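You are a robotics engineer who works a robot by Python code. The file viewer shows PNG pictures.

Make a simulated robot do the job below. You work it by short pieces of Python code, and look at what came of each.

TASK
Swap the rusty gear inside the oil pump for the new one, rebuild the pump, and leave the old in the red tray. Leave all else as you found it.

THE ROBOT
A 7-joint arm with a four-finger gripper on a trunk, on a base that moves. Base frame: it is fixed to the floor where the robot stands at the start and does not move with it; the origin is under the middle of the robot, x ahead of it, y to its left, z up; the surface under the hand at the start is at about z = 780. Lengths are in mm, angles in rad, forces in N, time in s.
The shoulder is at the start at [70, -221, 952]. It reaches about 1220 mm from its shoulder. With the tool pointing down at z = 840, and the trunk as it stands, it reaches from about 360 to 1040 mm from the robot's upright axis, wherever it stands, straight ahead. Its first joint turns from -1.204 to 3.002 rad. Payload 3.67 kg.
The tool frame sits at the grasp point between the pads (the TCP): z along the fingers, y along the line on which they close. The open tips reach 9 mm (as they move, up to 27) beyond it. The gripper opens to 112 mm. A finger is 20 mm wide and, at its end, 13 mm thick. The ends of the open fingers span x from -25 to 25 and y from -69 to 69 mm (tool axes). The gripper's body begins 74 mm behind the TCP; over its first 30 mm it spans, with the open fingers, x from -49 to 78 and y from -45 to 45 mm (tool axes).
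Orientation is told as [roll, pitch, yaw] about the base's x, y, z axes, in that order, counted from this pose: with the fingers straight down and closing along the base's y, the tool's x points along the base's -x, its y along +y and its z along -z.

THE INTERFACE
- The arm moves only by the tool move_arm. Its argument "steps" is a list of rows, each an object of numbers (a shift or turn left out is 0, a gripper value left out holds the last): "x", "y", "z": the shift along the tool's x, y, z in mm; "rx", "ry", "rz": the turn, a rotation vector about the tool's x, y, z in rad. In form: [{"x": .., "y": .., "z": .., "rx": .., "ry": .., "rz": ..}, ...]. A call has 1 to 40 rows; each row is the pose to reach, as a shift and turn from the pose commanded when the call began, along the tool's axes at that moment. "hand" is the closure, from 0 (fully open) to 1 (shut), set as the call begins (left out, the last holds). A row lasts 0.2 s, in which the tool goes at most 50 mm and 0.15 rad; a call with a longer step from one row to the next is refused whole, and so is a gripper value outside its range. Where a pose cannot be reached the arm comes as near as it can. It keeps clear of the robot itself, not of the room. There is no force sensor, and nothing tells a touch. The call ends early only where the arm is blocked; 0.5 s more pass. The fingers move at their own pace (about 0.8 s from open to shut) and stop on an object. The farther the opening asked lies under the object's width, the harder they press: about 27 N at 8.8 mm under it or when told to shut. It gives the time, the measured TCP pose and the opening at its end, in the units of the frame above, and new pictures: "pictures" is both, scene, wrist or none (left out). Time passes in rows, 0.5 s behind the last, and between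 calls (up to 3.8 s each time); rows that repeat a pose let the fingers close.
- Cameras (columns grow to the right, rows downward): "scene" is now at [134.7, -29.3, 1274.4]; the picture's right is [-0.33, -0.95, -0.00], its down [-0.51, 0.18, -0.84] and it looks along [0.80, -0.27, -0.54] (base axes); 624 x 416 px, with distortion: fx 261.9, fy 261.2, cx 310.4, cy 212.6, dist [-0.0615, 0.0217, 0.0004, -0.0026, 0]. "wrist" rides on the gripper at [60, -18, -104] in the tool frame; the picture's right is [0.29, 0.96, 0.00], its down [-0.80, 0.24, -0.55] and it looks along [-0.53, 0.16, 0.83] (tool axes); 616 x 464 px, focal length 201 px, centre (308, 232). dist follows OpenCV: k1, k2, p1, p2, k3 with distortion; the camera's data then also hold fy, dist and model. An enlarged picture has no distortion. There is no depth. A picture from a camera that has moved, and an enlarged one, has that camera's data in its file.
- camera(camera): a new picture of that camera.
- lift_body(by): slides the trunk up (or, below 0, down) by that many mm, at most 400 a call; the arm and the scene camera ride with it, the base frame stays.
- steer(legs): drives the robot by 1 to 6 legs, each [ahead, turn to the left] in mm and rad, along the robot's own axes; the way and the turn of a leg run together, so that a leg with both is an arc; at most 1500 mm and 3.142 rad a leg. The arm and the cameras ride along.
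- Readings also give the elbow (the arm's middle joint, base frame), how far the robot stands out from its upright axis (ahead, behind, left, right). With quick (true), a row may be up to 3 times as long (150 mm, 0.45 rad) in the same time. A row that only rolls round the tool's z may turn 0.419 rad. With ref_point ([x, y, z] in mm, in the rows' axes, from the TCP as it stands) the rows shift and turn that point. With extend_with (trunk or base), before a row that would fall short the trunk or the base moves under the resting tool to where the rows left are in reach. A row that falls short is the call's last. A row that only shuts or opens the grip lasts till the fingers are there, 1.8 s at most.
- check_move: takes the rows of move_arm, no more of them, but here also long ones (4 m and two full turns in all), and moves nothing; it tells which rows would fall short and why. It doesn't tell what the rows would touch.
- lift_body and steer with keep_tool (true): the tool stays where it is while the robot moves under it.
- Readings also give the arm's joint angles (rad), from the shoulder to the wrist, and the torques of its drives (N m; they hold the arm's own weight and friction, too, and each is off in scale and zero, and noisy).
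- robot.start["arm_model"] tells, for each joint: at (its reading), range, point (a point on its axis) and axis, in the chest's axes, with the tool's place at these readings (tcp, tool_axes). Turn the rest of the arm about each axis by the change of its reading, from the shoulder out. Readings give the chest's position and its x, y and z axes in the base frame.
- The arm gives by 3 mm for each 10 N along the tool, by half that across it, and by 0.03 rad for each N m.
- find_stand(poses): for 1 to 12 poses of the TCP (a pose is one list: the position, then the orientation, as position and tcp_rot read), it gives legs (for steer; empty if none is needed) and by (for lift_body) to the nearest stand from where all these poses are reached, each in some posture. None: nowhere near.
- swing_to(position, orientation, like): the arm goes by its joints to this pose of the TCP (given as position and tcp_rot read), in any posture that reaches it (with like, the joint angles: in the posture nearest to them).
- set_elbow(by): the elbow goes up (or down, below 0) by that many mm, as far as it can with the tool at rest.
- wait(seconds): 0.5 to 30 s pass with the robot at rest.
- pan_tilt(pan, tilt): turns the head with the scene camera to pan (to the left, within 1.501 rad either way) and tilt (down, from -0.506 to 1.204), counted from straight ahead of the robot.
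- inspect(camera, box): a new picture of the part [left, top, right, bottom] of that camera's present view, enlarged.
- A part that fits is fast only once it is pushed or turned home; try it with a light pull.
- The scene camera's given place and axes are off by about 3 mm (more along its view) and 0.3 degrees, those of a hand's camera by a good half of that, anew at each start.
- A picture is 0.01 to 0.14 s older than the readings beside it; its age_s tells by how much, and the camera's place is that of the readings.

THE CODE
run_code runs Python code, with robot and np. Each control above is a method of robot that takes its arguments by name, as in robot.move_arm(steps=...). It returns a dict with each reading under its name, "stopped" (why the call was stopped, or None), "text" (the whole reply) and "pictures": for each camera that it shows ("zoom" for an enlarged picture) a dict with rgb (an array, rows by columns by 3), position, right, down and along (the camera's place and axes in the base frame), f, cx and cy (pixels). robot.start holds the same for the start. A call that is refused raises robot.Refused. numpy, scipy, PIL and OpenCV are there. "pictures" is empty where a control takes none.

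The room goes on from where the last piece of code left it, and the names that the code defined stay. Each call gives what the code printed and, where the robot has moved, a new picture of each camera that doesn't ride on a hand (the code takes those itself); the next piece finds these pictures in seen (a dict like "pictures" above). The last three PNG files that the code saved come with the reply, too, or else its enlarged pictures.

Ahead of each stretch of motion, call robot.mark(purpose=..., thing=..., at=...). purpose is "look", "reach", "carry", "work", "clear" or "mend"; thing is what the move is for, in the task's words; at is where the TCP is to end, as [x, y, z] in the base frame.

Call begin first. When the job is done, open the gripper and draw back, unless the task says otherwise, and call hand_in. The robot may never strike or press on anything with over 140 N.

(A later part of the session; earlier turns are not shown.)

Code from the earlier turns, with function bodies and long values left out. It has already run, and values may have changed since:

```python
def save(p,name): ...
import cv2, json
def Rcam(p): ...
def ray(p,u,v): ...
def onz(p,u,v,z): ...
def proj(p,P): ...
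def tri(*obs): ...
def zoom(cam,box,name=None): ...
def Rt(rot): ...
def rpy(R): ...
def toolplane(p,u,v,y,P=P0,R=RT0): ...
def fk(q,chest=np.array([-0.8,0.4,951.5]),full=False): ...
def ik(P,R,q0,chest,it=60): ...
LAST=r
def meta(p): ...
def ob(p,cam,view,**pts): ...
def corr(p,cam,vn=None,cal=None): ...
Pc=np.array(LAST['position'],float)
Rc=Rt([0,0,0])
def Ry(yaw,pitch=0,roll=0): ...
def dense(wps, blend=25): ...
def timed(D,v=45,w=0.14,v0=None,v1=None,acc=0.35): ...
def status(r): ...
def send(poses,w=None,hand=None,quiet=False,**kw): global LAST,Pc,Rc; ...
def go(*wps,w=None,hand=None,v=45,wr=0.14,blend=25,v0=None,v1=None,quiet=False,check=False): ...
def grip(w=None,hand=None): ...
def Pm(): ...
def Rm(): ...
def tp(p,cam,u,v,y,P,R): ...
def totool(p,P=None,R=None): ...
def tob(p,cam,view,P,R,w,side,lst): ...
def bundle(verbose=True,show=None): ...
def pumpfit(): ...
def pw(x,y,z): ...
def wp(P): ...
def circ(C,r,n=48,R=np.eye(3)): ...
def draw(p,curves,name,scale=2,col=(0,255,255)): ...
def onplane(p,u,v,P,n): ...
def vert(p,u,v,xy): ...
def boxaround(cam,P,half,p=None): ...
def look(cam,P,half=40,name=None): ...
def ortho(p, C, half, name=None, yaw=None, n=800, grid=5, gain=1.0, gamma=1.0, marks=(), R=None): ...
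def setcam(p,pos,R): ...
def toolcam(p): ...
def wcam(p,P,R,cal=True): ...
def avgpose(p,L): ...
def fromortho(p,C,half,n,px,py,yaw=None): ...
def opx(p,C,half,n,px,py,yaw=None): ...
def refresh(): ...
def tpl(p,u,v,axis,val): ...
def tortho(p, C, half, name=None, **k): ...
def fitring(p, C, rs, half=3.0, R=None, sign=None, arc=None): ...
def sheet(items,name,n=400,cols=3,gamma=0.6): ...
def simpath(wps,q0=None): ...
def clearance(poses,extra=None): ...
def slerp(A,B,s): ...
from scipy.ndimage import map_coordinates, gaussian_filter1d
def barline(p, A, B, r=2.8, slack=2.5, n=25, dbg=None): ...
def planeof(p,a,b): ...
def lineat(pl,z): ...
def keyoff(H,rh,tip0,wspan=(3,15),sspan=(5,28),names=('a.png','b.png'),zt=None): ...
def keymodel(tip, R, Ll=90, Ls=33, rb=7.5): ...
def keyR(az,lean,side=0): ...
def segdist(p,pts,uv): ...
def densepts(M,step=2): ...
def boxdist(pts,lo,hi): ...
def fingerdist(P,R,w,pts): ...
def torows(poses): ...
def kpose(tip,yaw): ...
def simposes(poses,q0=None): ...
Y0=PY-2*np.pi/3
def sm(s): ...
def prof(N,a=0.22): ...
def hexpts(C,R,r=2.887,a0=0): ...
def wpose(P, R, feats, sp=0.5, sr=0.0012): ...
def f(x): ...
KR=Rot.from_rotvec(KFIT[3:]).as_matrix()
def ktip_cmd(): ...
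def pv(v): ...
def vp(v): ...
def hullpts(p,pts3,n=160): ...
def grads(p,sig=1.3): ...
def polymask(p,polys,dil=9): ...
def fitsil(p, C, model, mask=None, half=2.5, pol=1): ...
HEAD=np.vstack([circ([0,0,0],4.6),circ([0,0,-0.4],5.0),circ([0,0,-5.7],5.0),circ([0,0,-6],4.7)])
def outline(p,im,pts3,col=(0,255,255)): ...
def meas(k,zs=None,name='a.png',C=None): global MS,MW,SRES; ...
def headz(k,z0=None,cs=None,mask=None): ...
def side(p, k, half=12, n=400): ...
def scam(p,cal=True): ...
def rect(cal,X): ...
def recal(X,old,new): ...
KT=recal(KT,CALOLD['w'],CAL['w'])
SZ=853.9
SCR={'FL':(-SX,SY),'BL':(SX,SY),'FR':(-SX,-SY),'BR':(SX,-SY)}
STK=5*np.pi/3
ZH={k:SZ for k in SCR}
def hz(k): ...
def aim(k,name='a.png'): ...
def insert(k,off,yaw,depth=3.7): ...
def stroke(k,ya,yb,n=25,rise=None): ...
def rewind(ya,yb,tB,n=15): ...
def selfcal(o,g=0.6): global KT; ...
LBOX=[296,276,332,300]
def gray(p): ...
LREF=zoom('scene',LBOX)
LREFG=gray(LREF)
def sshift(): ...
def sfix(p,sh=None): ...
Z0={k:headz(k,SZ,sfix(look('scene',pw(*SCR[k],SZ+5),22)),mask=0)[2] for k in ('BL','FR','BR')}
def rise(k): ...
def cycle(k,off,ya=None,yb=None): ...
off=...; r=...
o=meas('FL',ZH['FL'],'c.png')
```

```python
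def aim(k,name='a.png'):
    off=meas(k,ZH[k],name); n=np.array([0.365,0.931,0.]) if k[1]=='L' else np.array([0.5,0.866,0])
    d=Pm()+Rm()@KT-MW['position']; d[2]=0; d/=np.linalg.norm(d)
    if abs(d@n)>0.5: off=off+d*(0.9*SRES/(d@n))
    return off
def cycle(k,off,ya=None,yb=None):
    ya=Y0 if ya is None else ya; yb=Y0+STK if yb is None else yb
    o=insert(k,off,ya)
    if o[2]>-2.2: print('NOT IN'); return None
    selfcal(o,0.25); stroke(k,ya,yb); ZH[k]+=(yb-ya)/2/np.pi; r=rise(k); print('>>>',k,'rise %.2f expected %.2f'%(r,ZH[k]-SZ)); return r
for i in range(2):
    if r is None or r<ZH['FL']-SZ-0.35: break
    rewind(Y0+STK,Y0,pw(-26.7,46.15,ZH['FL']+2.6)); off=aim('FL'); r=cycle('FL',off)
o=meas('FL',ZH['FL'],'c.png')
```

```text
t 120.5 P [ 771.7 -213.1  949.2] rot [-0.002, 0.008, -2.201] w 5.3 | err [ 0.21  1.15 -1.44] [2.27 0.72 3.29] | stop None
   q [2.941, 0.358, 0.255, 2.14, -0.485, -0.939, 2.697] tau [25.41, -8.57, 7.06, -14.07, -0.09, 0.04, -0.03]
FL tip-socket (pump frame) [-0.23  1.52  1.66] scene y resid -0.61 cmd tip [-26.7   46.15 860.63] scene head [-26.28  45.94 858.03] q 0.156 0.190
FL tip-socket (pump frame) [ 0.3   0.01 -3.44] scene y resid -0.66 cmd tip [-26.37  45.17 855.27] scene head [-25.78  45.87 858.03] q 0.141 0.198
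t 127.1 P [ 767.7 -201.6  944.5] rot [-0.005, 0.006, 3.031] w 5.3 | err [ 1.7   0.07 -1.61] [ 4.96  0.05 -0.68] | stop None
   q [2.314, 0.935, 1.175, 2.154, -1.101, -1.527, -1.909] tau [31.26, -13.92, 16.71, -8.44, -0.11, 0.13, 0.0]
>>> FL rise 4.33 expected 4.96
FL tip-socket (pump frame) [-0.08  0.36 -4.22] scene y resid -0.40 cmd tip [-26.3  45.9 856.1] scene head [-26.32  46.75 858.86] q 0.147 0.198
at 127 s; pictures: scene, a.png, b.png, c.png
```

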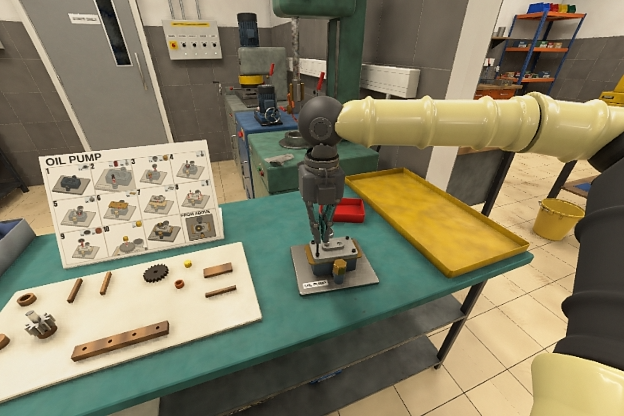

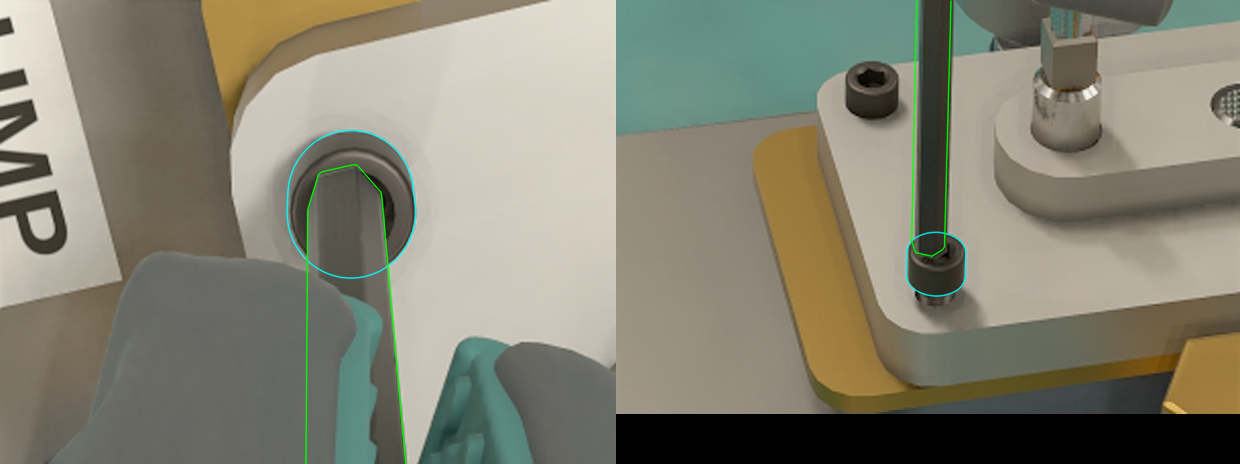

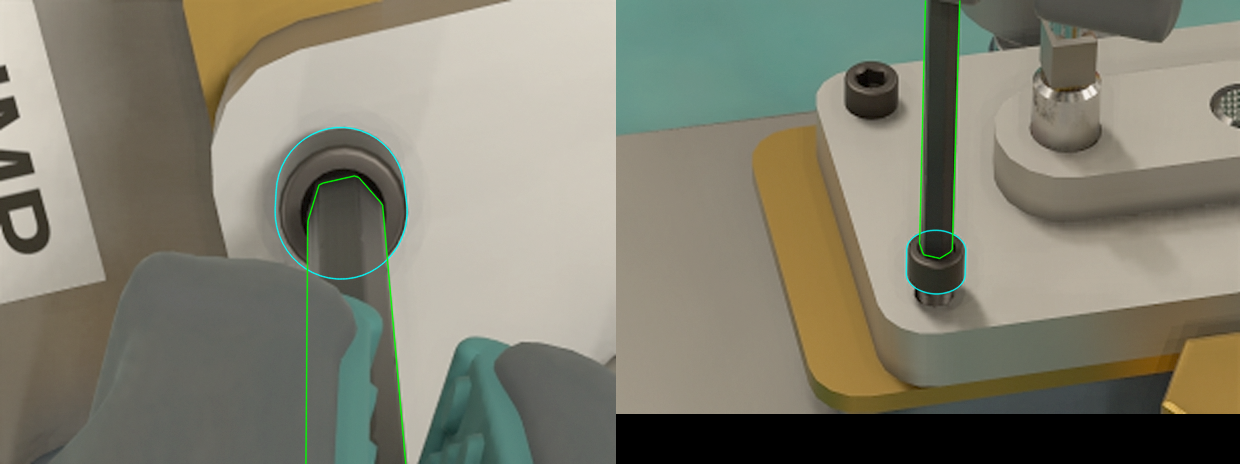

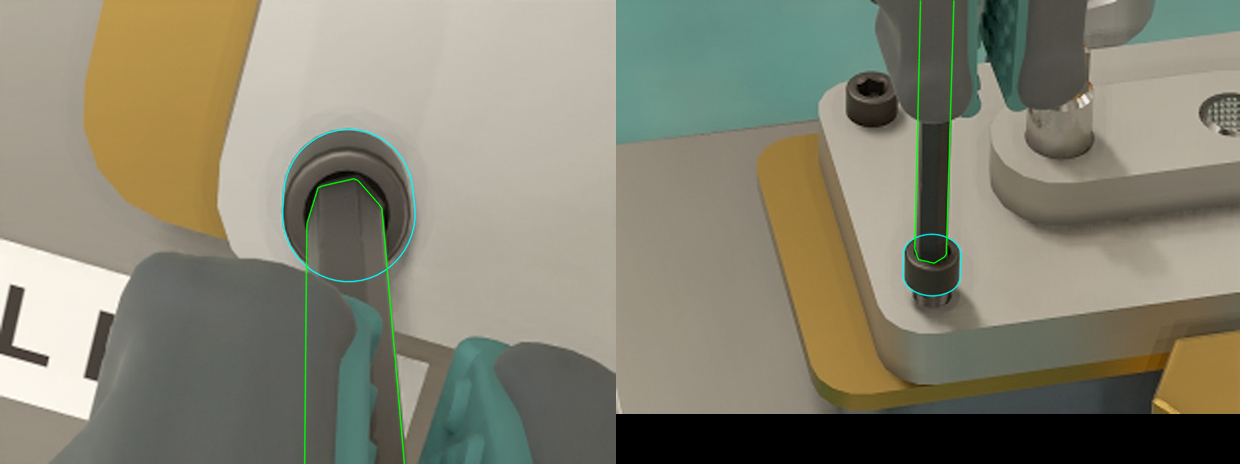

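```python
def hop(ya,yb,tB,n=16,lift=8):
    tA=ktip_cmd(); zc=max(tB[2]+2,tA[2]+lift)
    poses=[kpose(tA+[0,0,dz],ya) for dz in (1.5,4,6.5)]
    for s in prof(n,0.18):
        t=tA+(tB-tA)*sm(s*1.15); t[2]=zc+(tB[2]-zc)*sm((s-0.65)/0.35); poses.append(kpose(t,ya+(yb-ya)*s))
    send(poses,quick=True)
ZH['FL']=SZ+4.1
def hov(k): return pw(SCR[k][0]-0.6,SCR[k][1]-0.2,ZH[k]+2.8)
robot.mark(purpose='reach',thing='back left screw',at=list(kpose(hov('BL'),Y0)[0]))
hop(Y0+STK,Y0,hov('BL'))
cs=sfix(look('scene',pw(*SCR['FL'],ZH['FL']),22)); print(headz('FL',ZH['FL'],cs,mask=0)-[0,0,Z0['FL']])
z=look('wrist',pw(*SCR['FL'],ZH['FL']),25,'c.png')
off=aim('BL'); print(vp(off))
```

```text
t 131.2 P [ 822.6 -221.1  947.3] rot [-0.001, 0.008, -2.204] w 5.3 | err [-0.61  0.08  0.59] [ 1.68 -0.09  0.29] | stop None
   q [2.857, 0.347, 0.258, 2.028, -0.487, -0.962, 2.663] tau [28.24, -8.95, 7.55, -13.08, -0.01, 0.18, 0.03]
[-26.08  45.66   3.97]
BL tip-socket (pump frame) [-0.56  0.34  3.39] scene y resid -0.55 cmd tip [ 25.4  45.8 856.7] scene head [ 26.44  45.53 853.9 ] q 0.198 0.256
[-0.65 -0.15  3.39]
at 131 s; pictures: scene, c.png, a.png
```

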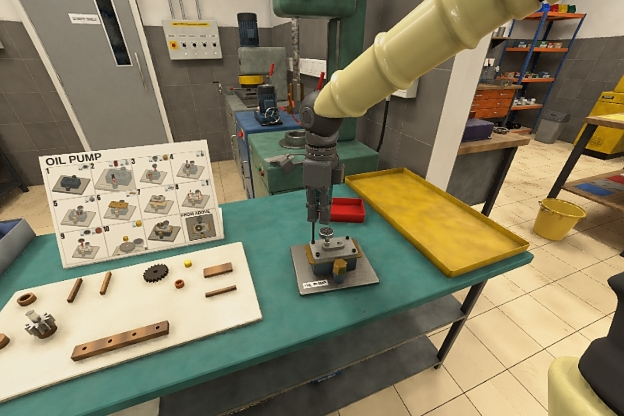

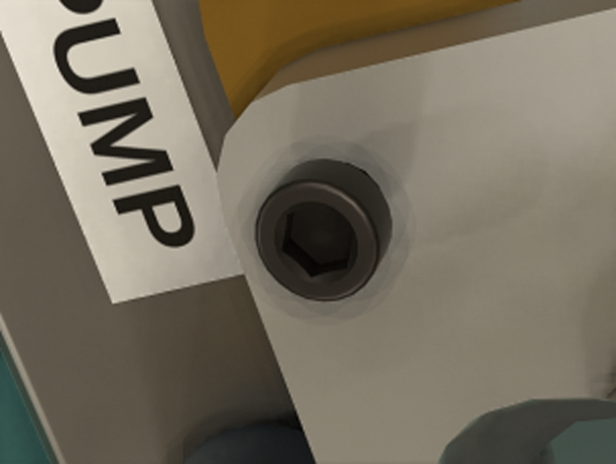

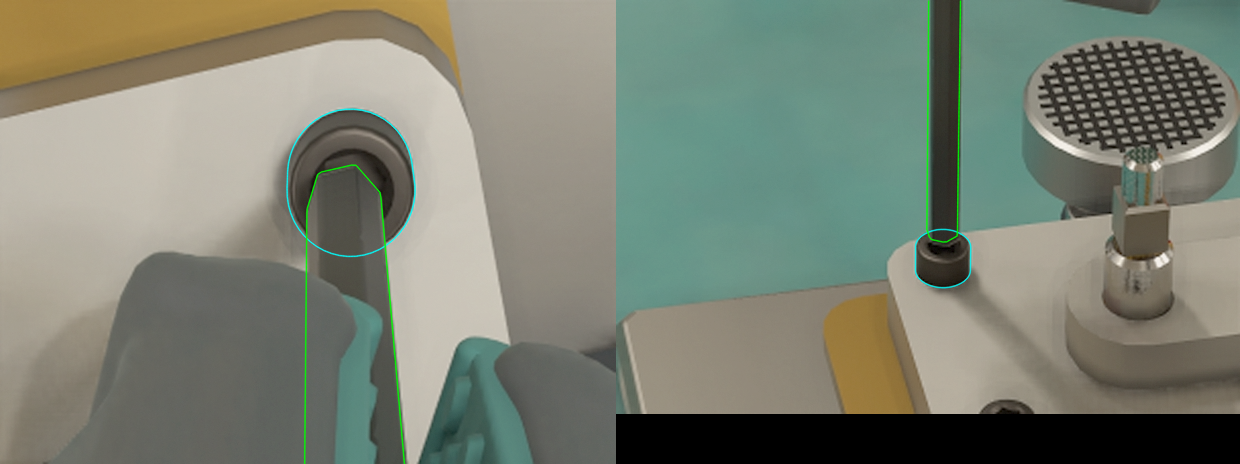

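```python
def stroke(k,ya,yb,n=None,rise=None,a=0.14):
    n=n or int(np.ceil(abs(yb-ya)/0.21)); tA=ktip_cmd(); rise=(yb-ya)/(2*np.pi) if rise is None else rise
    tE=pw(SCR[k][0]-0.3,SCR[k][1]-0.1,tA[2]+rise)
    send([kpose(tA+(tE-tA)*s,ya+(yb-ya)*s) for s in prof(n,a)],quick=True)
def undo(k,off,first=0):
    global YAW
    robot.mark(purpose='work',thing='cover screw '+k,at=list(kpose(pw(*SCR[k],SZ),Y0+STK)[0]))
    for i in range(first,5):
        o=insert(k,off,Y0); YAW=Y0
        if o[2]>-2.2: print('NOT IN, stroke',i); return False
        selfcal(o,0.25); yb=Y0+STK+(0.55 if i==4 else 0)
        stroke(k,Y0,yb,a=0.25 if i==0 else 0.14,n=29 if i==0 else None,rise=0.6 if i==4 else None); YAW=yb
        ZH[k]=min(ZH[k]+(yb-Y0)/2/np.pi,SZ+4.0); r=rise(k); print('>>>',k,i,'rise %.2f expected %.2f'%(r,ZH[k]-SZ))
        if LAST['stopped'] or abs(r-(ZH[k]-SZ))>0.55: return False
        if i<4: rewind(yb,Y0,hov(k)); YAW=Y0; off=aim(k)
    return True
print(undo('BL',off)); o=meas('BL',ZH['BL'],'c.png')
```

```text
BL tip-socket (pump frame) [ 0.12  0.45 -3.53] scene y resid -0.46 cmd tip [ 26.05  45.95 849.61] scene head [ 26.33  46.26 853.9 ] q 0.183 0.258
t 139.0 P [ 818.  -208.7  942.3] rot [-0.005, 0.012, 3.033] w 5.3 | err [ 0.3  -0.48  1.85] [ 4.3  -5.91  1.34] | stop None
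   q [2.285, 0.897, 1.15, 2.047, -1.131, -1.517, -1.988] tau [31.79, -13.12, 16.29, -7.49, 0.18, -0.15, -0.03]
>>> BL 0 rise 0.93 expected 0.83
t 142.7 P [ 823.4 -220.7  947.1] rot [-0.002, 0.008, -2.205] w 5.3 | err [ 0.15  0.38 -0.44] [ 2.27  0.71 -0.71] | stop None
   q [2.854, 0.351, 0.258, 2.026, -0.487, -0.962, 2.662] tau [29.49, -8.78, 7.54, -13.27, -0.04, 0.2, -0.19]
BL tip-socket (pump frame) [ 0.1  -0.15  2.23] scene y resid -0.48 cmd tip [ 25.4   45.8  857.53] scene head [ 25.94  45.65 854.73] q 0.170 0.220
BL tip-socket (pump frame) [ 0.08  0.42 -2.8 ] scene y resid -0.56 cmd tip [ 25.38  46.37 851.6 ] scene head [ 26.15  46.08 854.73] q 0.176 0.228
t 149.3 P [ 817.7 -207.3  943.3] rot [-0.002, 0.011, 3.034] w 5.3 | err [-0.11  0.9   0.86] [ 1.43 -4.59  2.31] | stop None
   q [2.271, 0.901, 1.164, 2.047, -1.134, -1.525, -1.983] tau [32.32, -12.55, 16.21, -8.39, -0.42, 0.28, 0.04]
>>> BL 1 rise 1.52 expected 1.67
t 153.1 P [ 821.9 -220.9  947.9] rot [-0.004, 0.011, -2.205] w 5.3 | err [-1.38  0.08 -0.47] [ 5.87  0.55 -0.69] | stop None
   q [2.854, 0.356, 0.264, 2.026, -0.494, -0.967, 2.67] tau [28.98, -7.94, 8.17, -14.17, -0.11, -0.03, -0.01]
BL tip-socket (pump frame) [-0.35  0.44  1.59] scene y resid -0.35 cmd tip [ 25.4   45.8  858.37] scene head [ 25.95  46.07 855.57] q 0.169 0.206
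BL tip-socket (pump frame) [ 0.18  0.07 -2.78] scene y resid -0.18 cmd tip [ 25.82  45.67 853.08] scene head [ 26.06  46.15 855.57] q 0.162 0.214
t 159.8 P [ 819.  -208.6  943.1] rot [0.0, 0.005, 3.031] w 5.3 | err [ 1.16 -0.36 -0.81] [ 0.1   1.59 -0.71] | stop None
   q [2.271, 0.897, 1.168, 2.042, -1.129, -1.531, -1.983] tau [33.71, -13.57, 18.04, -8.03, 0.0, 0.38, 0.08]
>>> BL 2 rise 2.63 expected 2.50
t 163.6 P [ 823.2 -221.2  946.6] rot [0.0, 0.007, -2.202] w 5.3 | err [-0.13 -0.24 -2.61] [ 0.28 -0.31  2.28] | stop None
   q [2.852, 0.361, 0.271, 2.026, -0.504, -0.969, 2.677] tau [29.29, -9.11, 7.37, -13.48, -0.02, -0.02, -0.06]
BL tip-socket (pump frame) [-0.71  0.5   0.78] scene y resid -0.11 cmd tip [ 25.4  45.8 859.2] scene head [ 26.12  46.   856.4 ] q 0.168 0.186
BL tip-socket (pump frame) [ 0.23  0.08 -2.54] scene y resid -0.22 cmd tip [ 26.13  45.4  854.72] scene head [ 26.07  46.05 856.4 ] q 0.156 0.186
t 170.4 P [ 818.6 -207.8  945.2] rot [-0.001, 0.005, 3.032] w 5.3 | err [ 0.72  0.48 -0.36] [1.09 1.48 0.3 ] | stop None
   q [2.272, 0.899, 1.169, 2.04, -1.127, -1.532, -1.984] tau [33.86, -13.2, 17.1, -8.93, -0.19, -0.16, 0.01]
>>> BL 3 rise 3.40 expected 3.33
t 174.3 P [ 824.1 -221.7  950.3] rot [0.001, 0.011, -2.202] w 5.3 | err [ 0.71 -0.75  0.26] [ 2.92 -3.48  2.27] | stop None
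   q [2.852, 0.37, 0.276, 2.021, -0.51, -0.979, 2.679] tau [28.29, -8.93, 8.44, -13.86, -0.04, 0.17, 0.03]
BL tip-socket (pump frame) [ 0.55 -0.5   2.64] scene y resid -0.27 cmd tip [ 25.4   45.8  860.03] scene head [ 26.09  45.93 857.23] q 0.148 0.188
BL tip-socket (pump frame) [ 0.08  0.55 -3.28] scene y resid -0.91 cmd tip [ 24.9   46.55 853.7 ] scene head [ 26.23  46.13 857.23] q 0.153 0.185
t 181.7 P [ 820.2 -216.2  944.6] rot [-0.002, 0.014, -2.696] w 5.3 | err [ 0.84 -0.6   0.3 ] [ 4.91 -5.87  5.5 ] | stop None
   q [2.218, 0.927, 1.234, 2.04, -1.155, -1.566, -2.538] tau [31.71, -12.38, 16.29, -6.86, 0.1, 0.24, 0.01]
>>> BL 4 rise 4.26 expected 4.00
True
BL tip-socket (pump frame) [ 0.09  0.11 -3.27] scene y resid 0.13 cmd tip [ 25.7  45.9 854.3] scene head [ 26.63  46.26 857.9 ] q 0.166 0.184
at 182 s; pictures: scene, a.png, b.png, c.png
```

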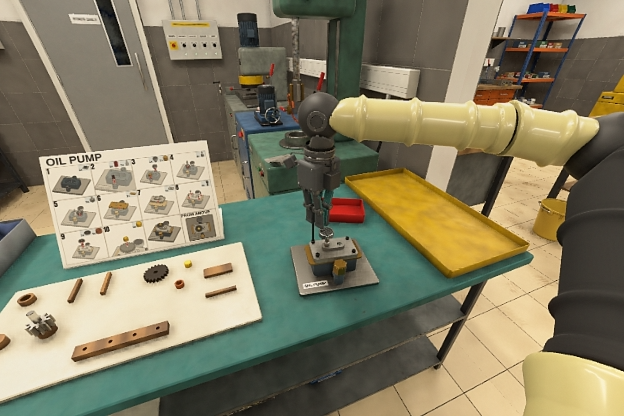

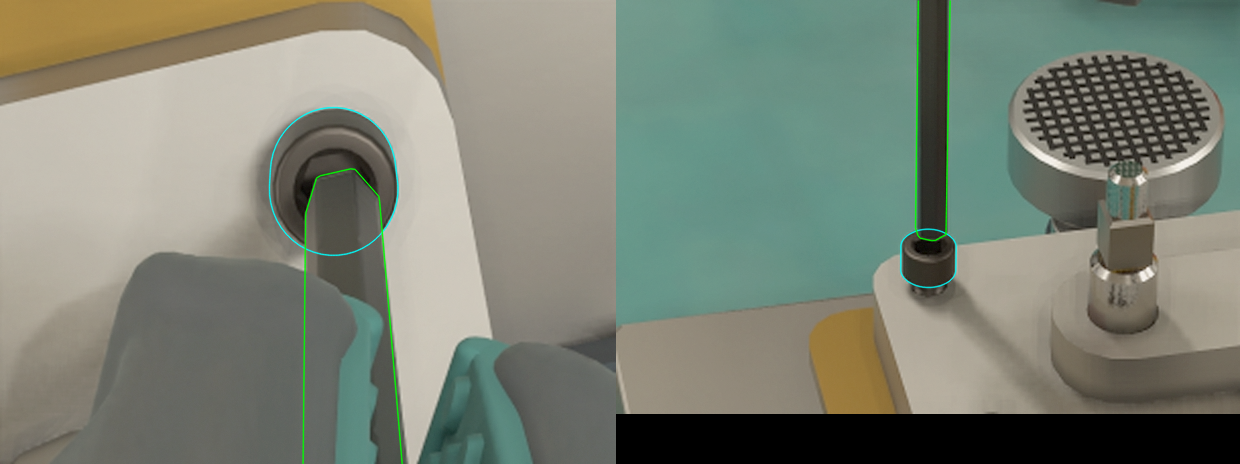

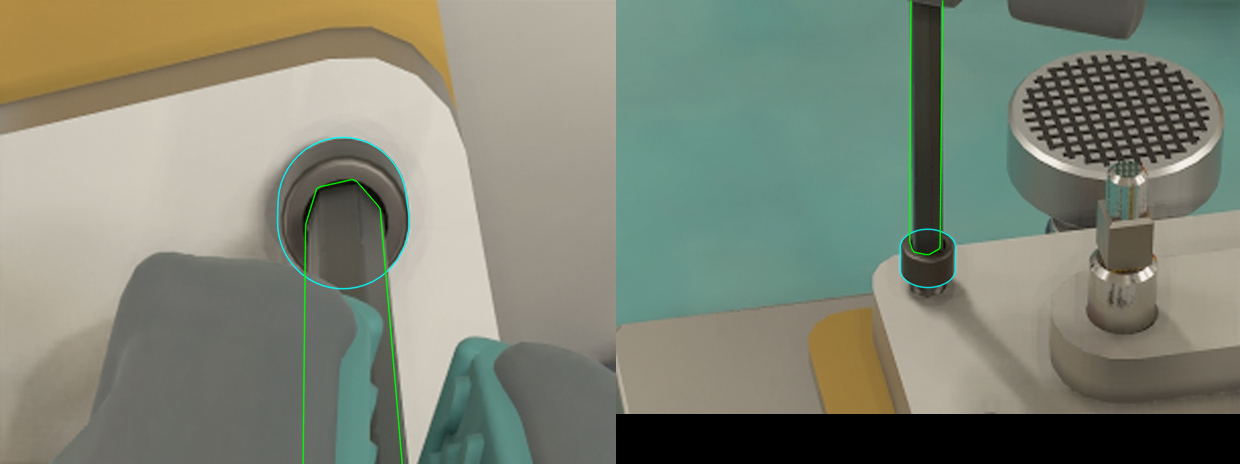

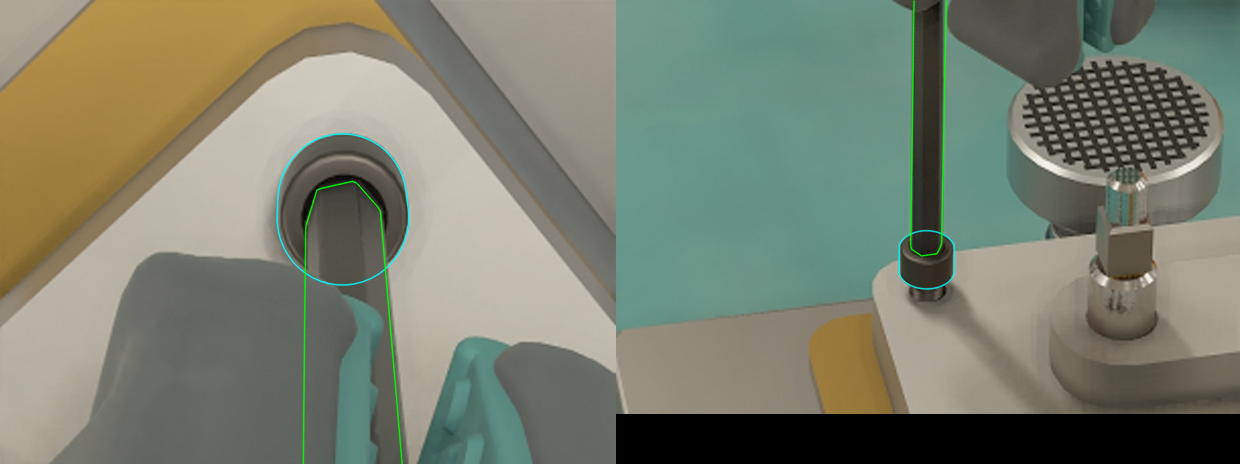

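```python
def liftkey(yaw,h=7.5):
    tA=ktip_cmd(); send([kpose(tA+[0,0,dz],yaw) for dz in (1.5,4,h)],quiet=True)
def rest(k):
    cs=sfix(look('scene',pw(*SCR[k],ZH[k]+3),22)); return headz(k,ZH[k],cs)-[0,0,Z0[k]]
liftkey(YAW); print('BL',rest('BL'),'FL',rest('FL'))
zoom('scene',[305,232,335,258],'a.png');
```

```text
BL [25.96 45.8   4.41] FL [-26.08  45.69   3.77]
at 183 s; pictures: scene, a.png
```

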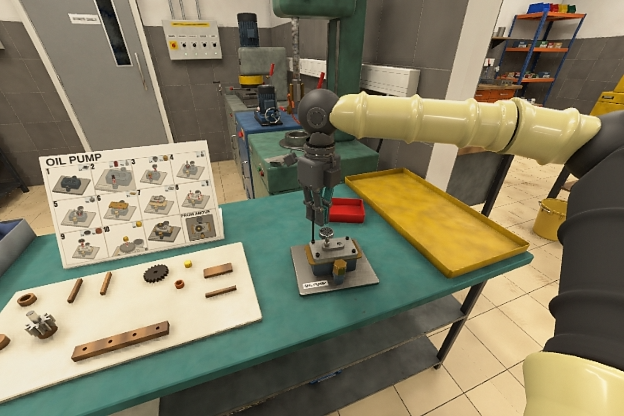

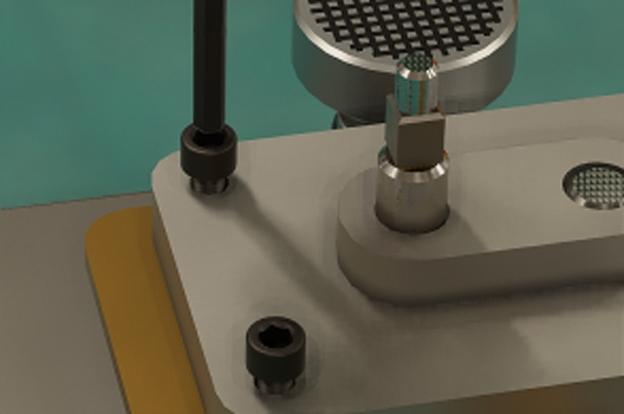

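```python
CZ=SZ-6
def edgepos(p,A,B,n,half=2.5,pol=0):
    # offset along n of a straight edge near segment A-B
    g=np.log(cv2.GaussianBlur(p['rgb'].astype(np.float32),(0,0),1.0)+20); s=np.arange(-half,half,0.02); t=np.linspace(0,1,30)
    W=np.array(A)[None,None]+t[:,None,None]*(np.array(B)-np.array(A))+s[None,:,None]*np.array(n); uv=proj(p,W.reshape(-1,3)).reshape(len(t),len(s),2).astype(np.float32)
    v=cv2.remap(g,uv[...,0],uv[...,1],cv2.INTER_LINEAR).mean(0); d=gaussian_filter1d(v,3,order=1,axis=0)
    d=np.linalg.norm(d,axis=1) if pol==0 else pol*d.sum(1)
    return s[np.argmax(d)]
def headrel(k,zh,name=None,keymask=True):
    C=pw(*SCR[k],zh); z=look('wrist',pw(*SCR[k],CZ),30); P,R=avgpose(z,LAST); c=wcam(z,P,R); tip=P+R@KT; H=hexpts(tip,R@KR)
    fing=[P+np.array([[x,y,z_] for x in(-25,25) for y in ys for z_ in(-20,27.5)],float)@R.T for ys in((-18,-2),(2,18))]
    X,q=fitsil(c,C,HEAD,polymask(c,[np.vstack([H,H-R[:,2]*60])]+fing,9))
    sx,sy=np.sign(SCR[k]); ex=edgepos(c,pw(sx*36,sy*36,CZ),pw(sx*36,sy*47,CZ),pv([sx,0,0]),pol=-1); ey=edgepos(c,pw(sx*16,sy*56,CZ),pw(sx*27,sy*56,CZ),pv([0,sy,0]),pol=-1)
    h=wp(X); print(k,'head',h,'edges',sx*(36+ex),sy*(56+ey),'edge distances',36+ex-sx*h[0],56+ey-sy*h[1])
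    return (c,pw(*SCR[k],CZ),16,[np.array([pw(sx*(36+ex),sy*30,CZ),pw(sx*(36+ex),sy*(56+ey),CZ),pw(sx*10,sy*(56+ey),CZ)])])
sheet([headrel('BL',SZ+4.2),headrel('FL',SZ+4.0),headrel('BR',SZ),headrel('FR',SZ)],'a.png',cols=2,n=500)
```

```text
BL head [ 26.03  46.27 858.1 ] edges 35.78 56.260000000000005 edge distances 9.75333816885093 9.994502077673282
FL head [-26.51  46.18 857.9 ] edges -37.32 56.32 edge distances 10.813518633970869 10.142583467891654
BR head [ 24.17 -46.17 853.9 ] edges 35.72 -56.14 edge distances 11.55283062014567 9.966991567096187
FR head [-28.34 -49.02 853.9 ] edges -36.440000000000005 -58.260000000000005 edge distances 8.102855334703058 9.240437976547867
at 183 s; pictures: a.png
```

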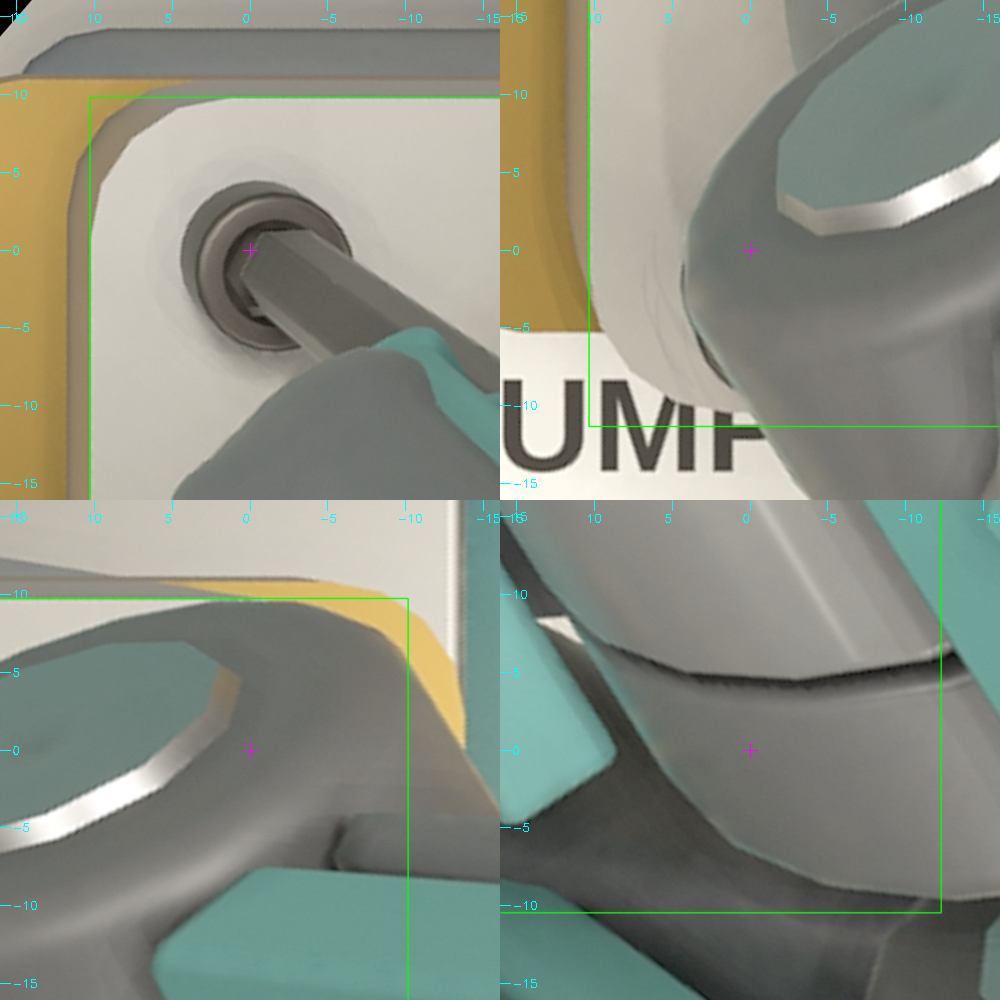

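```python
def wind(ya,yb,tB,n=None):
    tA=ktip_cmd(); n=n or max(5,int(np.ceil(abs(yb-ya)/0.35))+1); poses=[]
    zc=max(tA[2],tB[2]+1)
    for s in prof(n,0.17):
        t=tA+(tB-tA)*sm(s*1.15); t[2]=tA[2]+(zc-tA[2])*sm(s*4)+(tB[2]-zc)*sm((s-0.65)/0.35); poses.append(kpose(t,ya+(yb-ya)*s))
    send(poses,quick=True)
ZH['BL']=SZ+4.2; ya=YAW-STK
wind(YAW,ya,hov('BL')); off=aim('BL'); o=insert('BL',off,ya); YAW=ya
if o[2]<-2.2:
    stroke('BL',ya,ya+2.2,rise=0.2,a=0.2); YAW=ya+2.2; print('rise',rise('BL')); liftkey(YAW); print('BL',rest('BL')); sheet([headrel('BL',SZ+4.0)],'c.png',cols=1)
```

```text
t 186.2 P [ 831.4 -224.1  950.3] rot [-0.001, 0.011, -1.655] w 5.3 | err [ 0.93 -0.77 -0.61] [ 4.47  0.55 -0.71] | stop None
   q [2.793, 0.494, 0.391, 2.004, -0.656, -1.065, 2.262] tau [29.8, -11.5, 11.11, -12.79, -0.14, 0.03, 0.04]
BL tip-socket (pump frame) [-0.68 -0.08  2.76] scene y resid -0.21 cmd tip [ 25.4  45.8 860.9] scene head [ 26.3   46.16 858.1 ] q 0.156 0.188
BL tip-socket (pump frame) [ 0.09 -0.02 -3.01] scene y resid -0.14 cmd tip [ 25.99  46.1  854.44] scene head [ 25.91  46.27 858.1 ] q 0.146 0.184
t 190.2 P [ 843.7 -201.8  944.9] rot [-0.003, 0.003, 0.554] w 5.3 | err [0.34 0.42 0.26] [-0.61 -4.59  8.29] | stop None
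   q [2.498, 0.745, 0.836, 1.977, -0.983, -1.342, 0.358] tau [33.1, -14.08, 14.59, -8.7, 0.03, 0.07, -0.03]
rise 4.021415375338734
BL [25.93 45.69  4.37]
BL head [ 26.79  45.21 857.9 ] edges 36.940000000000005 55.38 edge distances 10.154242995643266 10.16701075602841
at 191 s; pictures: scene, a.png, b.png, c.png
```

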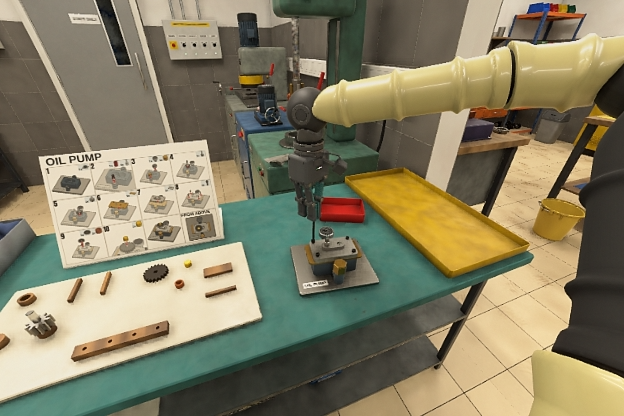

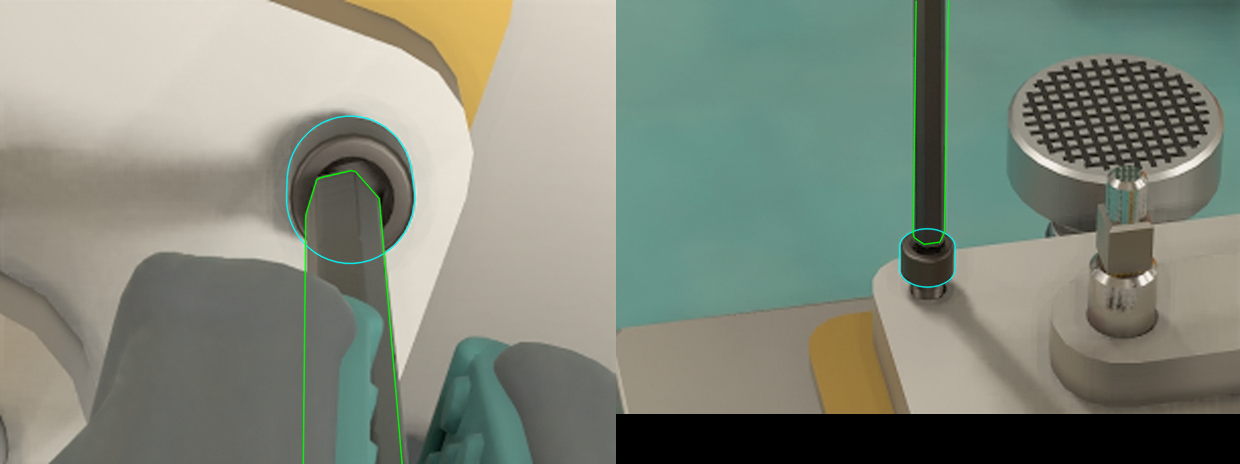

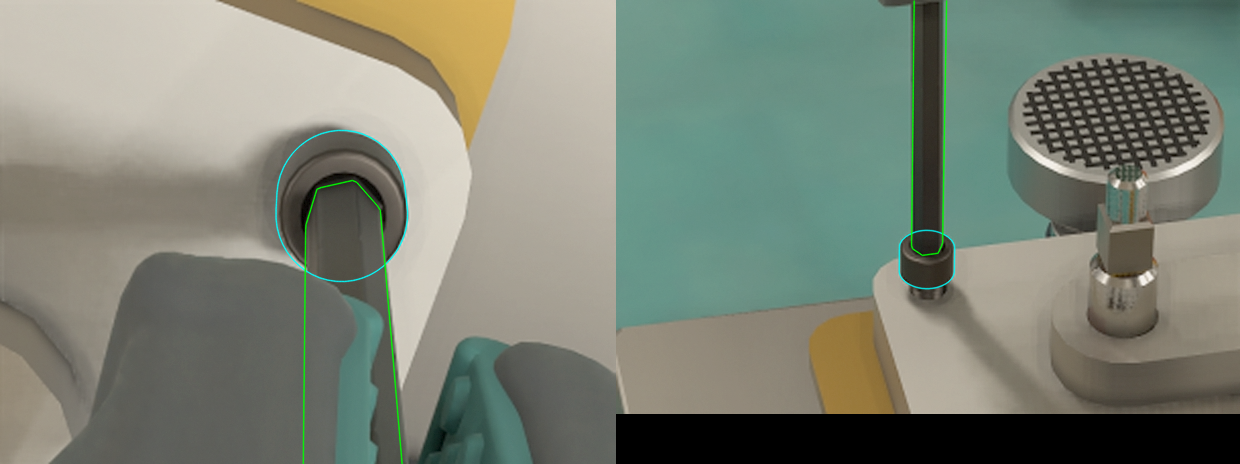

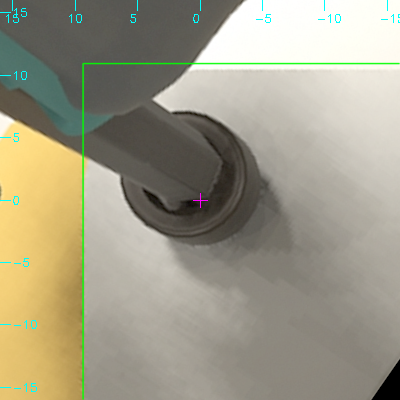

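```python
robot.mark(purpose='reach',thing='back right screw',at=list(kpose(hov('BR'),Y0)[0]))
wind(YAW,Y0,hov('BR'),n=11); YAW=Y0
off=aim('BR'); print(vp(off))
t=pw(*SCR['BR'],852); ys=np.r_[np.linspace(Y0,Y0+STK+0.7,20),np.linspace(Y0+STK+0.7,Y0+STK+0.7-2*np.pi,20)]
o=simposes([kpose(t,y) for y in ys]); print(o[[0,16,19,39]]); print(robot.check_move(steps=torows([kpose(t,y) for y in ys]))['text'])
```

```text
t 193.7 P [ 811.4 -312.5  945.4] rot [-0.003, 0.007, -2.207] w 5.3 | err [-0.4  -0.42 -1.31] [ 2.06  2.11 -2.7 ] | stop None
   q [2.902, 0.534, 0.195, 2.035, -0.654, -1.047, 2.655] tau [27.19, -15.86, 10.28, -12.73, 0.1, -0.04, -0.03]
BR tip-socket (pump frame) [-0.84  0.37  1.63] scene y resid -0.26 cmd tip [ 25.4 -46.2 856.7] scene head [ 26.4  -46.47 853.9 ] q 0.189 0.243
[-0.88  0.14  1.63]
[[ 2.89  0.53  0.19  2.04 -0.66 -1.04  2.65  0.  ]
 [ 2.39  1.04  1.03  2.06 -1.15 -1.56 -1.89  0.  ]
 [ 2.32  1.07  1.12  2.05 -1.17 -1.61 -2.83  0.  ]
 [ 2.9   0.52  0.19  2.05 -0.65 -1.03  3.    0.  ]]
every row is in reach
at 194 s; pictures: scene, a.png
```

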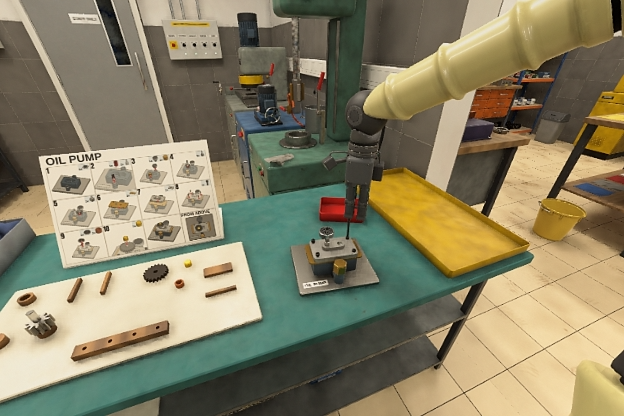

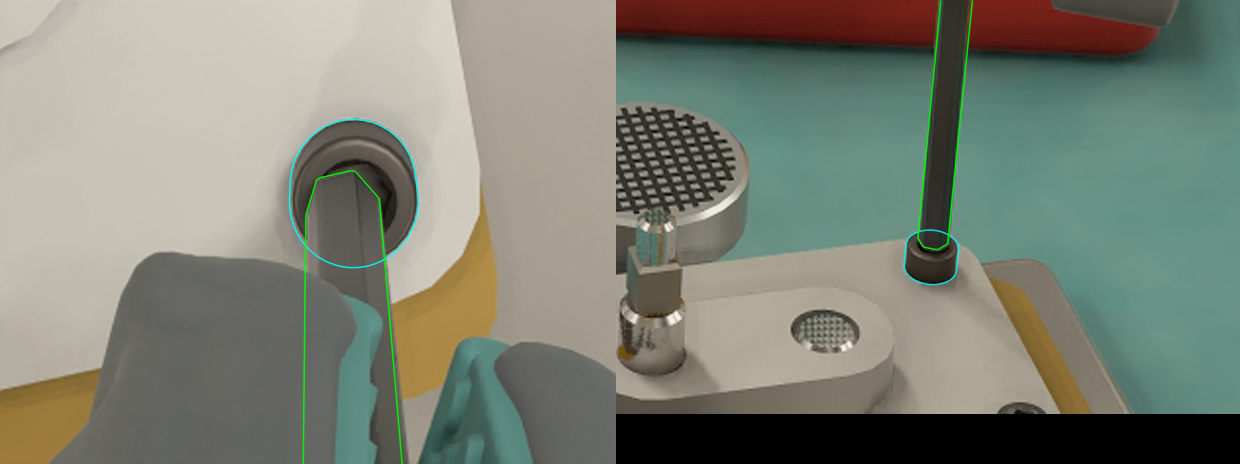

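```python
PLAN=[(0,STK),(0,STK),(0,STK),(0,STK+0.75),(STK+0.75-2*np.pi,STK+0.7)]
NAME={'FL':'front left screw','BL':'back left screw','BR':'back right screw','FR':'front right screw'}
def undo(k,off,first=0):
    global YAW
    robot.mark(purpose='work',thing=NAME[k],at=list(kpose(pw(*SCR[k],SZ),Y0+STK)[0]))
    for i in range(first,5):
        ya,yb=Y0+np.array(PLAN[i]); o=insert(k,off,ya); YAW=ya
        if o[2]>-2.2: print('NOT IN, stroke',i); return False
        selfcal(o,0.25); zn=min(ZH[k]+(yb-ya)/2/np.pi,SZ+4.15)
        stroke(k,ya,yb,a=0.25 if i==0 else 0.14,n=29 if i==0 else None,rise=zn-ZH[k]); YAW=yb
        ZH[k]=zn; r=rise(k); print('>>>',k,i,'rise %.2f expected %.2f'%(r,ZH[k]-SZ))
        if LAST['stopped'] or abs(r-(ZH[k]-SZ))>0.55: return False
        if i<4: y2=Y0+PLAN[i+1][0]; rewind(yb,y2,hov(k),n=15 if yb-y2<5.5 else 18); YAW=y2; off=aim(k)
    return True
print(undo('BR',off)); o=meas('BR',ZH['BR'],'c.png')
```

```text
BR tip-socket (pump frame) [ 0.35  0.21 -3.3 ] scene y resid -0.37 cmd tip [ 26.28 -46.34 851.37] scene head [ 26.43 -46.23 853.9 ] q 0.174 0.243
t 201.1 P [ 807.3 -299.4  942.1] rot [-0.002, 0.001, 3.029] w 5.3 | err [ 0.83  0.17 -0.11] [ 2.53  5.34 -2.7 ] | stop None
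   q [2.396, 1.042, 1.021, 2.054, -1.143, -1.56, -2.128] tau [31.13, -18.32, 18.55, -8.02, -0.12, 0.13, 0.02]
>>> BR 0 rise 0.85 expected 0.83
t 204.9 P [ 813.5 -311.4  946.1] rot [0.001, 0.004, -2.205] w 5.3 | err [ 1.6   0.64 -1.44] [-2.73  0.67 -0.73] | stop None
   q [2.899, 0.538, 0.202, 2.033, -0.66, -1.049, 2.66] tau [27.64, -16.83, 10.1, -12.88, -0.01, 0.11, -0.01]
BR tip-socket (pump frame) [0.54 0.63 1.37] scene y resid 0.06 cmd tip [ 25.4  -46.2  857.53] scene head [ 26.07 -46.74 854.73] q 0.161 0.209
BR tip-socket (pump frame) [-0.26 -0.3  -2.87] scene y resid 0.38 cmd tip [ 24.85 -46.89 852.46] scene head [ 26.12 -46.13 854.73] q 0.168 0.214
t 211.9 P [ 807.6 -299.6  943.4] rot [0.001, 0.013, 3.032] w 5.3 | err [ 1.22 -0.06  0.1 ] [-1.77 -6.25  0.28] | stop None
   q [2.391, 1.045, 1.031, 2.059, -1.154, -1.564, -2.128] tau [29.74, -17.62, 17.33, -6.98, 0.47, 0.08, 0.03]
>>> BR 1 rise 1.60 expected 1.67
t 215.8 P [ 812.9 -313.3  947.5] rot [-0.001, 0.007, -2.202] w 5.3 | err [ 1.08 -1.19 -0.87] [0.87 0.5  2.29] | stop None
   q [2.899, 0.545, 0.204, 2.032, -0.665, -1.056, 2.658] tau [27.81, -16.52, 11.0, -13.08, 0.11, 0.06, 0.09]
BR tip-socket (pump frame) [ 0.03 -0.99  1.92] scene y resid -0.35 cmd tip [ 25.4  -46.2  858.37] scene head [ 26.17 -46.1  855.57] q 0.170 0.194
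BR tip-socket (pump frame) [ 0.11  0.7  -2.97] scene y resid -0.71 cmd tip [ 25.43 -44.88 852.75] scene head [ 26.42 -46.41 855.57] q 0.160 0.187
t 222.5 P [ 806.4 -300.6  943. ] rot [-0.002, 0.008, 3.034] w 5.3 | err [-0.15 -1.1  -0.59] [ 1.76 -1.61  2.31] | stop None
   q [2.398, 1.042, 1.026, 2.056, -1.147, -1.562, -2.133] tau [29.33, -18.95, 17.67, -6.33, 0.36, 0.11, 0.07]
>>> BR 2 rise 2.59 expected 2.50
t 226.3 P [ 812.5 -311.8  948.9] rot [-0.001, 0.003, -2.205] w 5.3 | err [ 0.63  0.14 -0.31] [-2.35  2.87 -0.72] | stop None
   q [2.899, 0.553, 0.215, 2.032, -0.674, -1.065, 2.67] tau [26.53, -17.29, 11.12, -12.35, -0.11, 0.11, 0.02]
BR tip-socket (pump frame) [ 0.08 -0.19  2.74] scene y resid -0.57 cmd tip [ 25.4 -46.2 859.2] scene head [ 26.35 -46.22 856.4 ] q 0.163 0.178
BR tip-socket (pump frame) [ 0.18  0.37 -3.3 ] scene y resid -0.49 cmd tip [ 25.41 -45.49 852.76] scene head [ 26.36 -46.26 856.4 ] q 0.154 0.174
t 233.7 P [ 809.2 -309.8  944.9] rot [-0.004, 0.009, -2.501] w 5.3 | err [-0.17 -0.79  1.18] [4.58 0.41 0.51] | stop None
   q [2.33, 1.075, 1.114, 2.042, -1.168, -1.609, -2.885] tau [27.85, -17.17, 16.48, -5.83, -0.06, -0.31, 0.02]
>>> BR 3 rise 3.66 expected 3.45
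t 238.4 P [ 808.4 -309.1  948.7] rot [-0.002, 0.005, -2.501] w 5.3 | err [-0.66 -0.03 -1.46] [0.59 2.42 0.49] | stop None
   q [2.925, 0.443, 0.127, 2.039, -0.55, -0.997, 2.857] tau [26.1, -14.1, 8.66, -14.17, 0.02, 0.13, -0.06]
BR tip-socket (pump frame) [ 0.14 -0.64  1.68] scene y resid -0.15 cmd tip [ 25.4  -46.2  860.15] scene head [ 26.7  -45.79 857.35] q 0.161 0.173
BR tip-socket (pump frame) [0.18 0.47 0.2 ] scene y resid -0.58 cmd tip [ 25.33 -45.44 854.77] scene head [ 26.29 -46.04 857.35] q 0.173 0.171
NOT IN, stroke 4
False
BR tip-socket (pump frame) [0.18 0.47 0.2 ] scene y resid -0.58 cmd tip [ 25.33 -45.44 854.77] scene head [ 26.25 -46.03 857.35] q 0.172 0.171
at 240 s; pictures: scene, a.png, b.png, c.png
```

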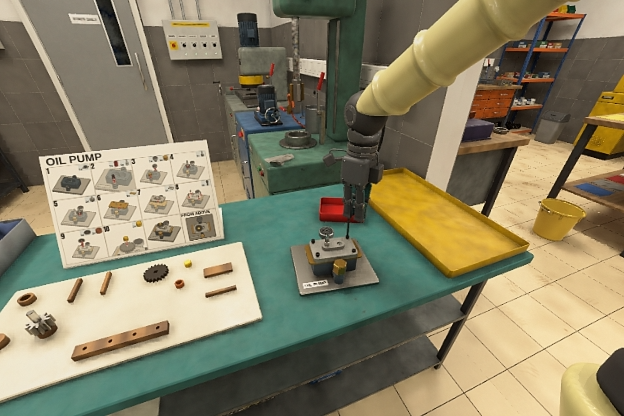

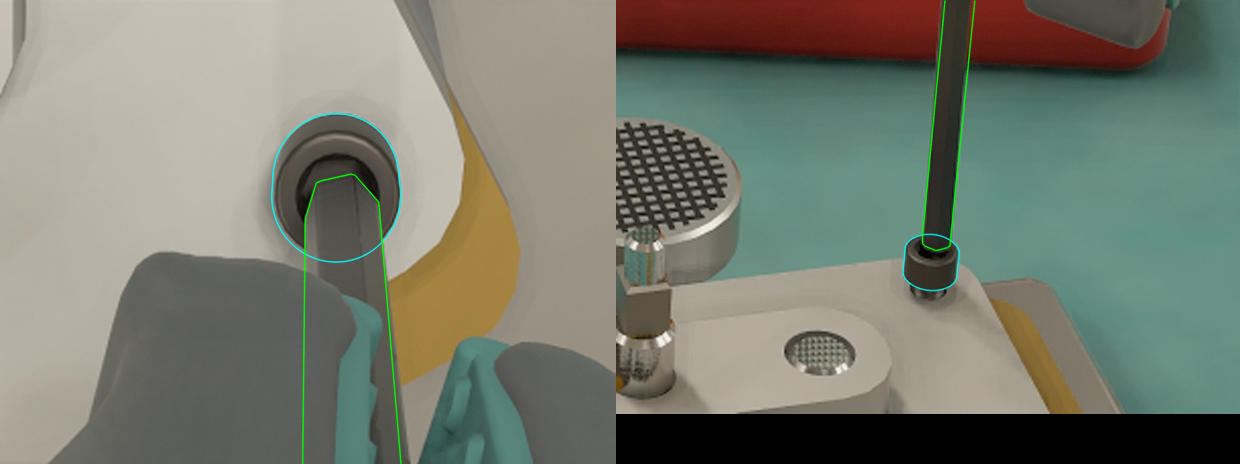

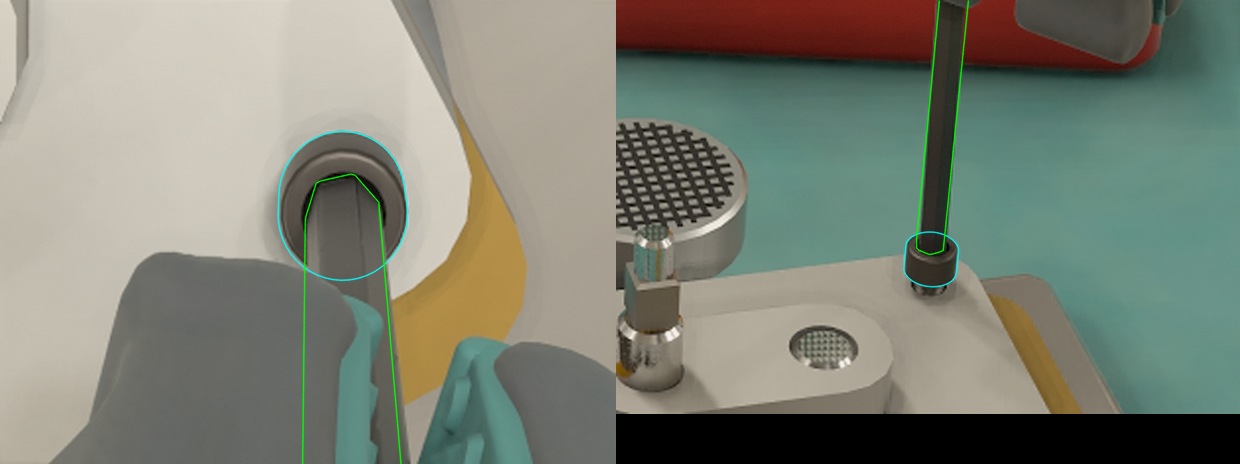

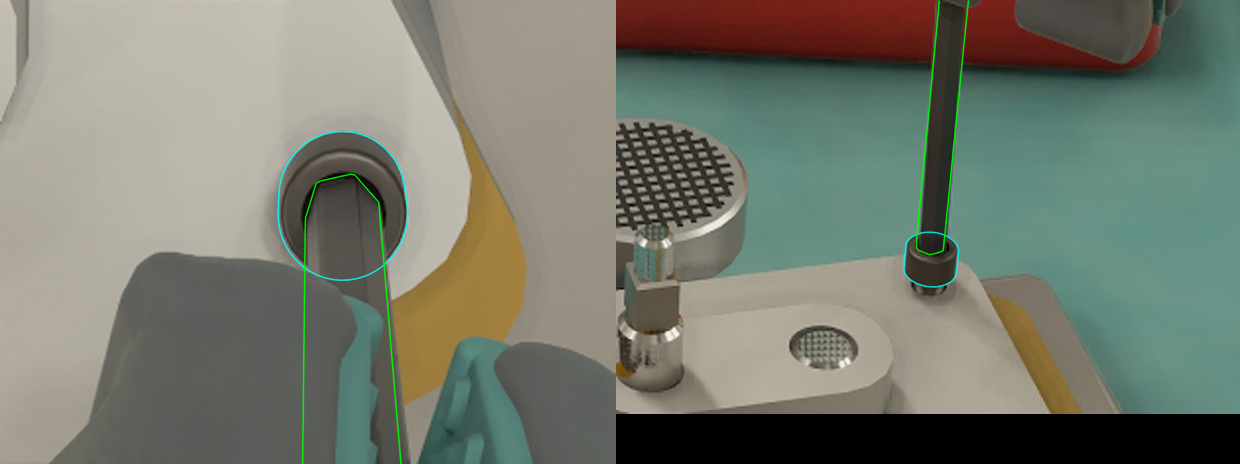

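```python
def rock(k,ya,seq=(-0.05,-0.1,-0.03,0.05,0.12)):
    global YAW
    t=ktip_cmd(); send([kpose(t,ya+a_) for a_ in seq],quiet=True); YAW=ya+seq[-1]; return meas(k,ZH[k],'b.png')
robot.mark(purpose='mend',thing='back right screw',at=list(Pc))
o=rock('BR',YAW); status(LAST)
```

```text
BR tip-socket (pump frame) [ 0.48  0.76 -0.34] scene y resid -1.00 cmd tip [ 25.33 -45.44 854.77] scene head [ 26.42 -46.17 857.35] q 0.157 0.165
t 241.2 P [ 809.5 -309.2  946.8] rot [0.006, 0.008, -2.382] w 5.3 | err [-0.64  0.33  2.03] [-3.44 -5.21 -0.57] | stop None
   q [2.932, 0.284, 0.014, 2.044, -0.358, -0.904, 2.56] tau [23.04, -10.62, 6.0, -11.07, 0.36, 0.0, -0.01]
at 241 s; pictures: scene, b.png
```

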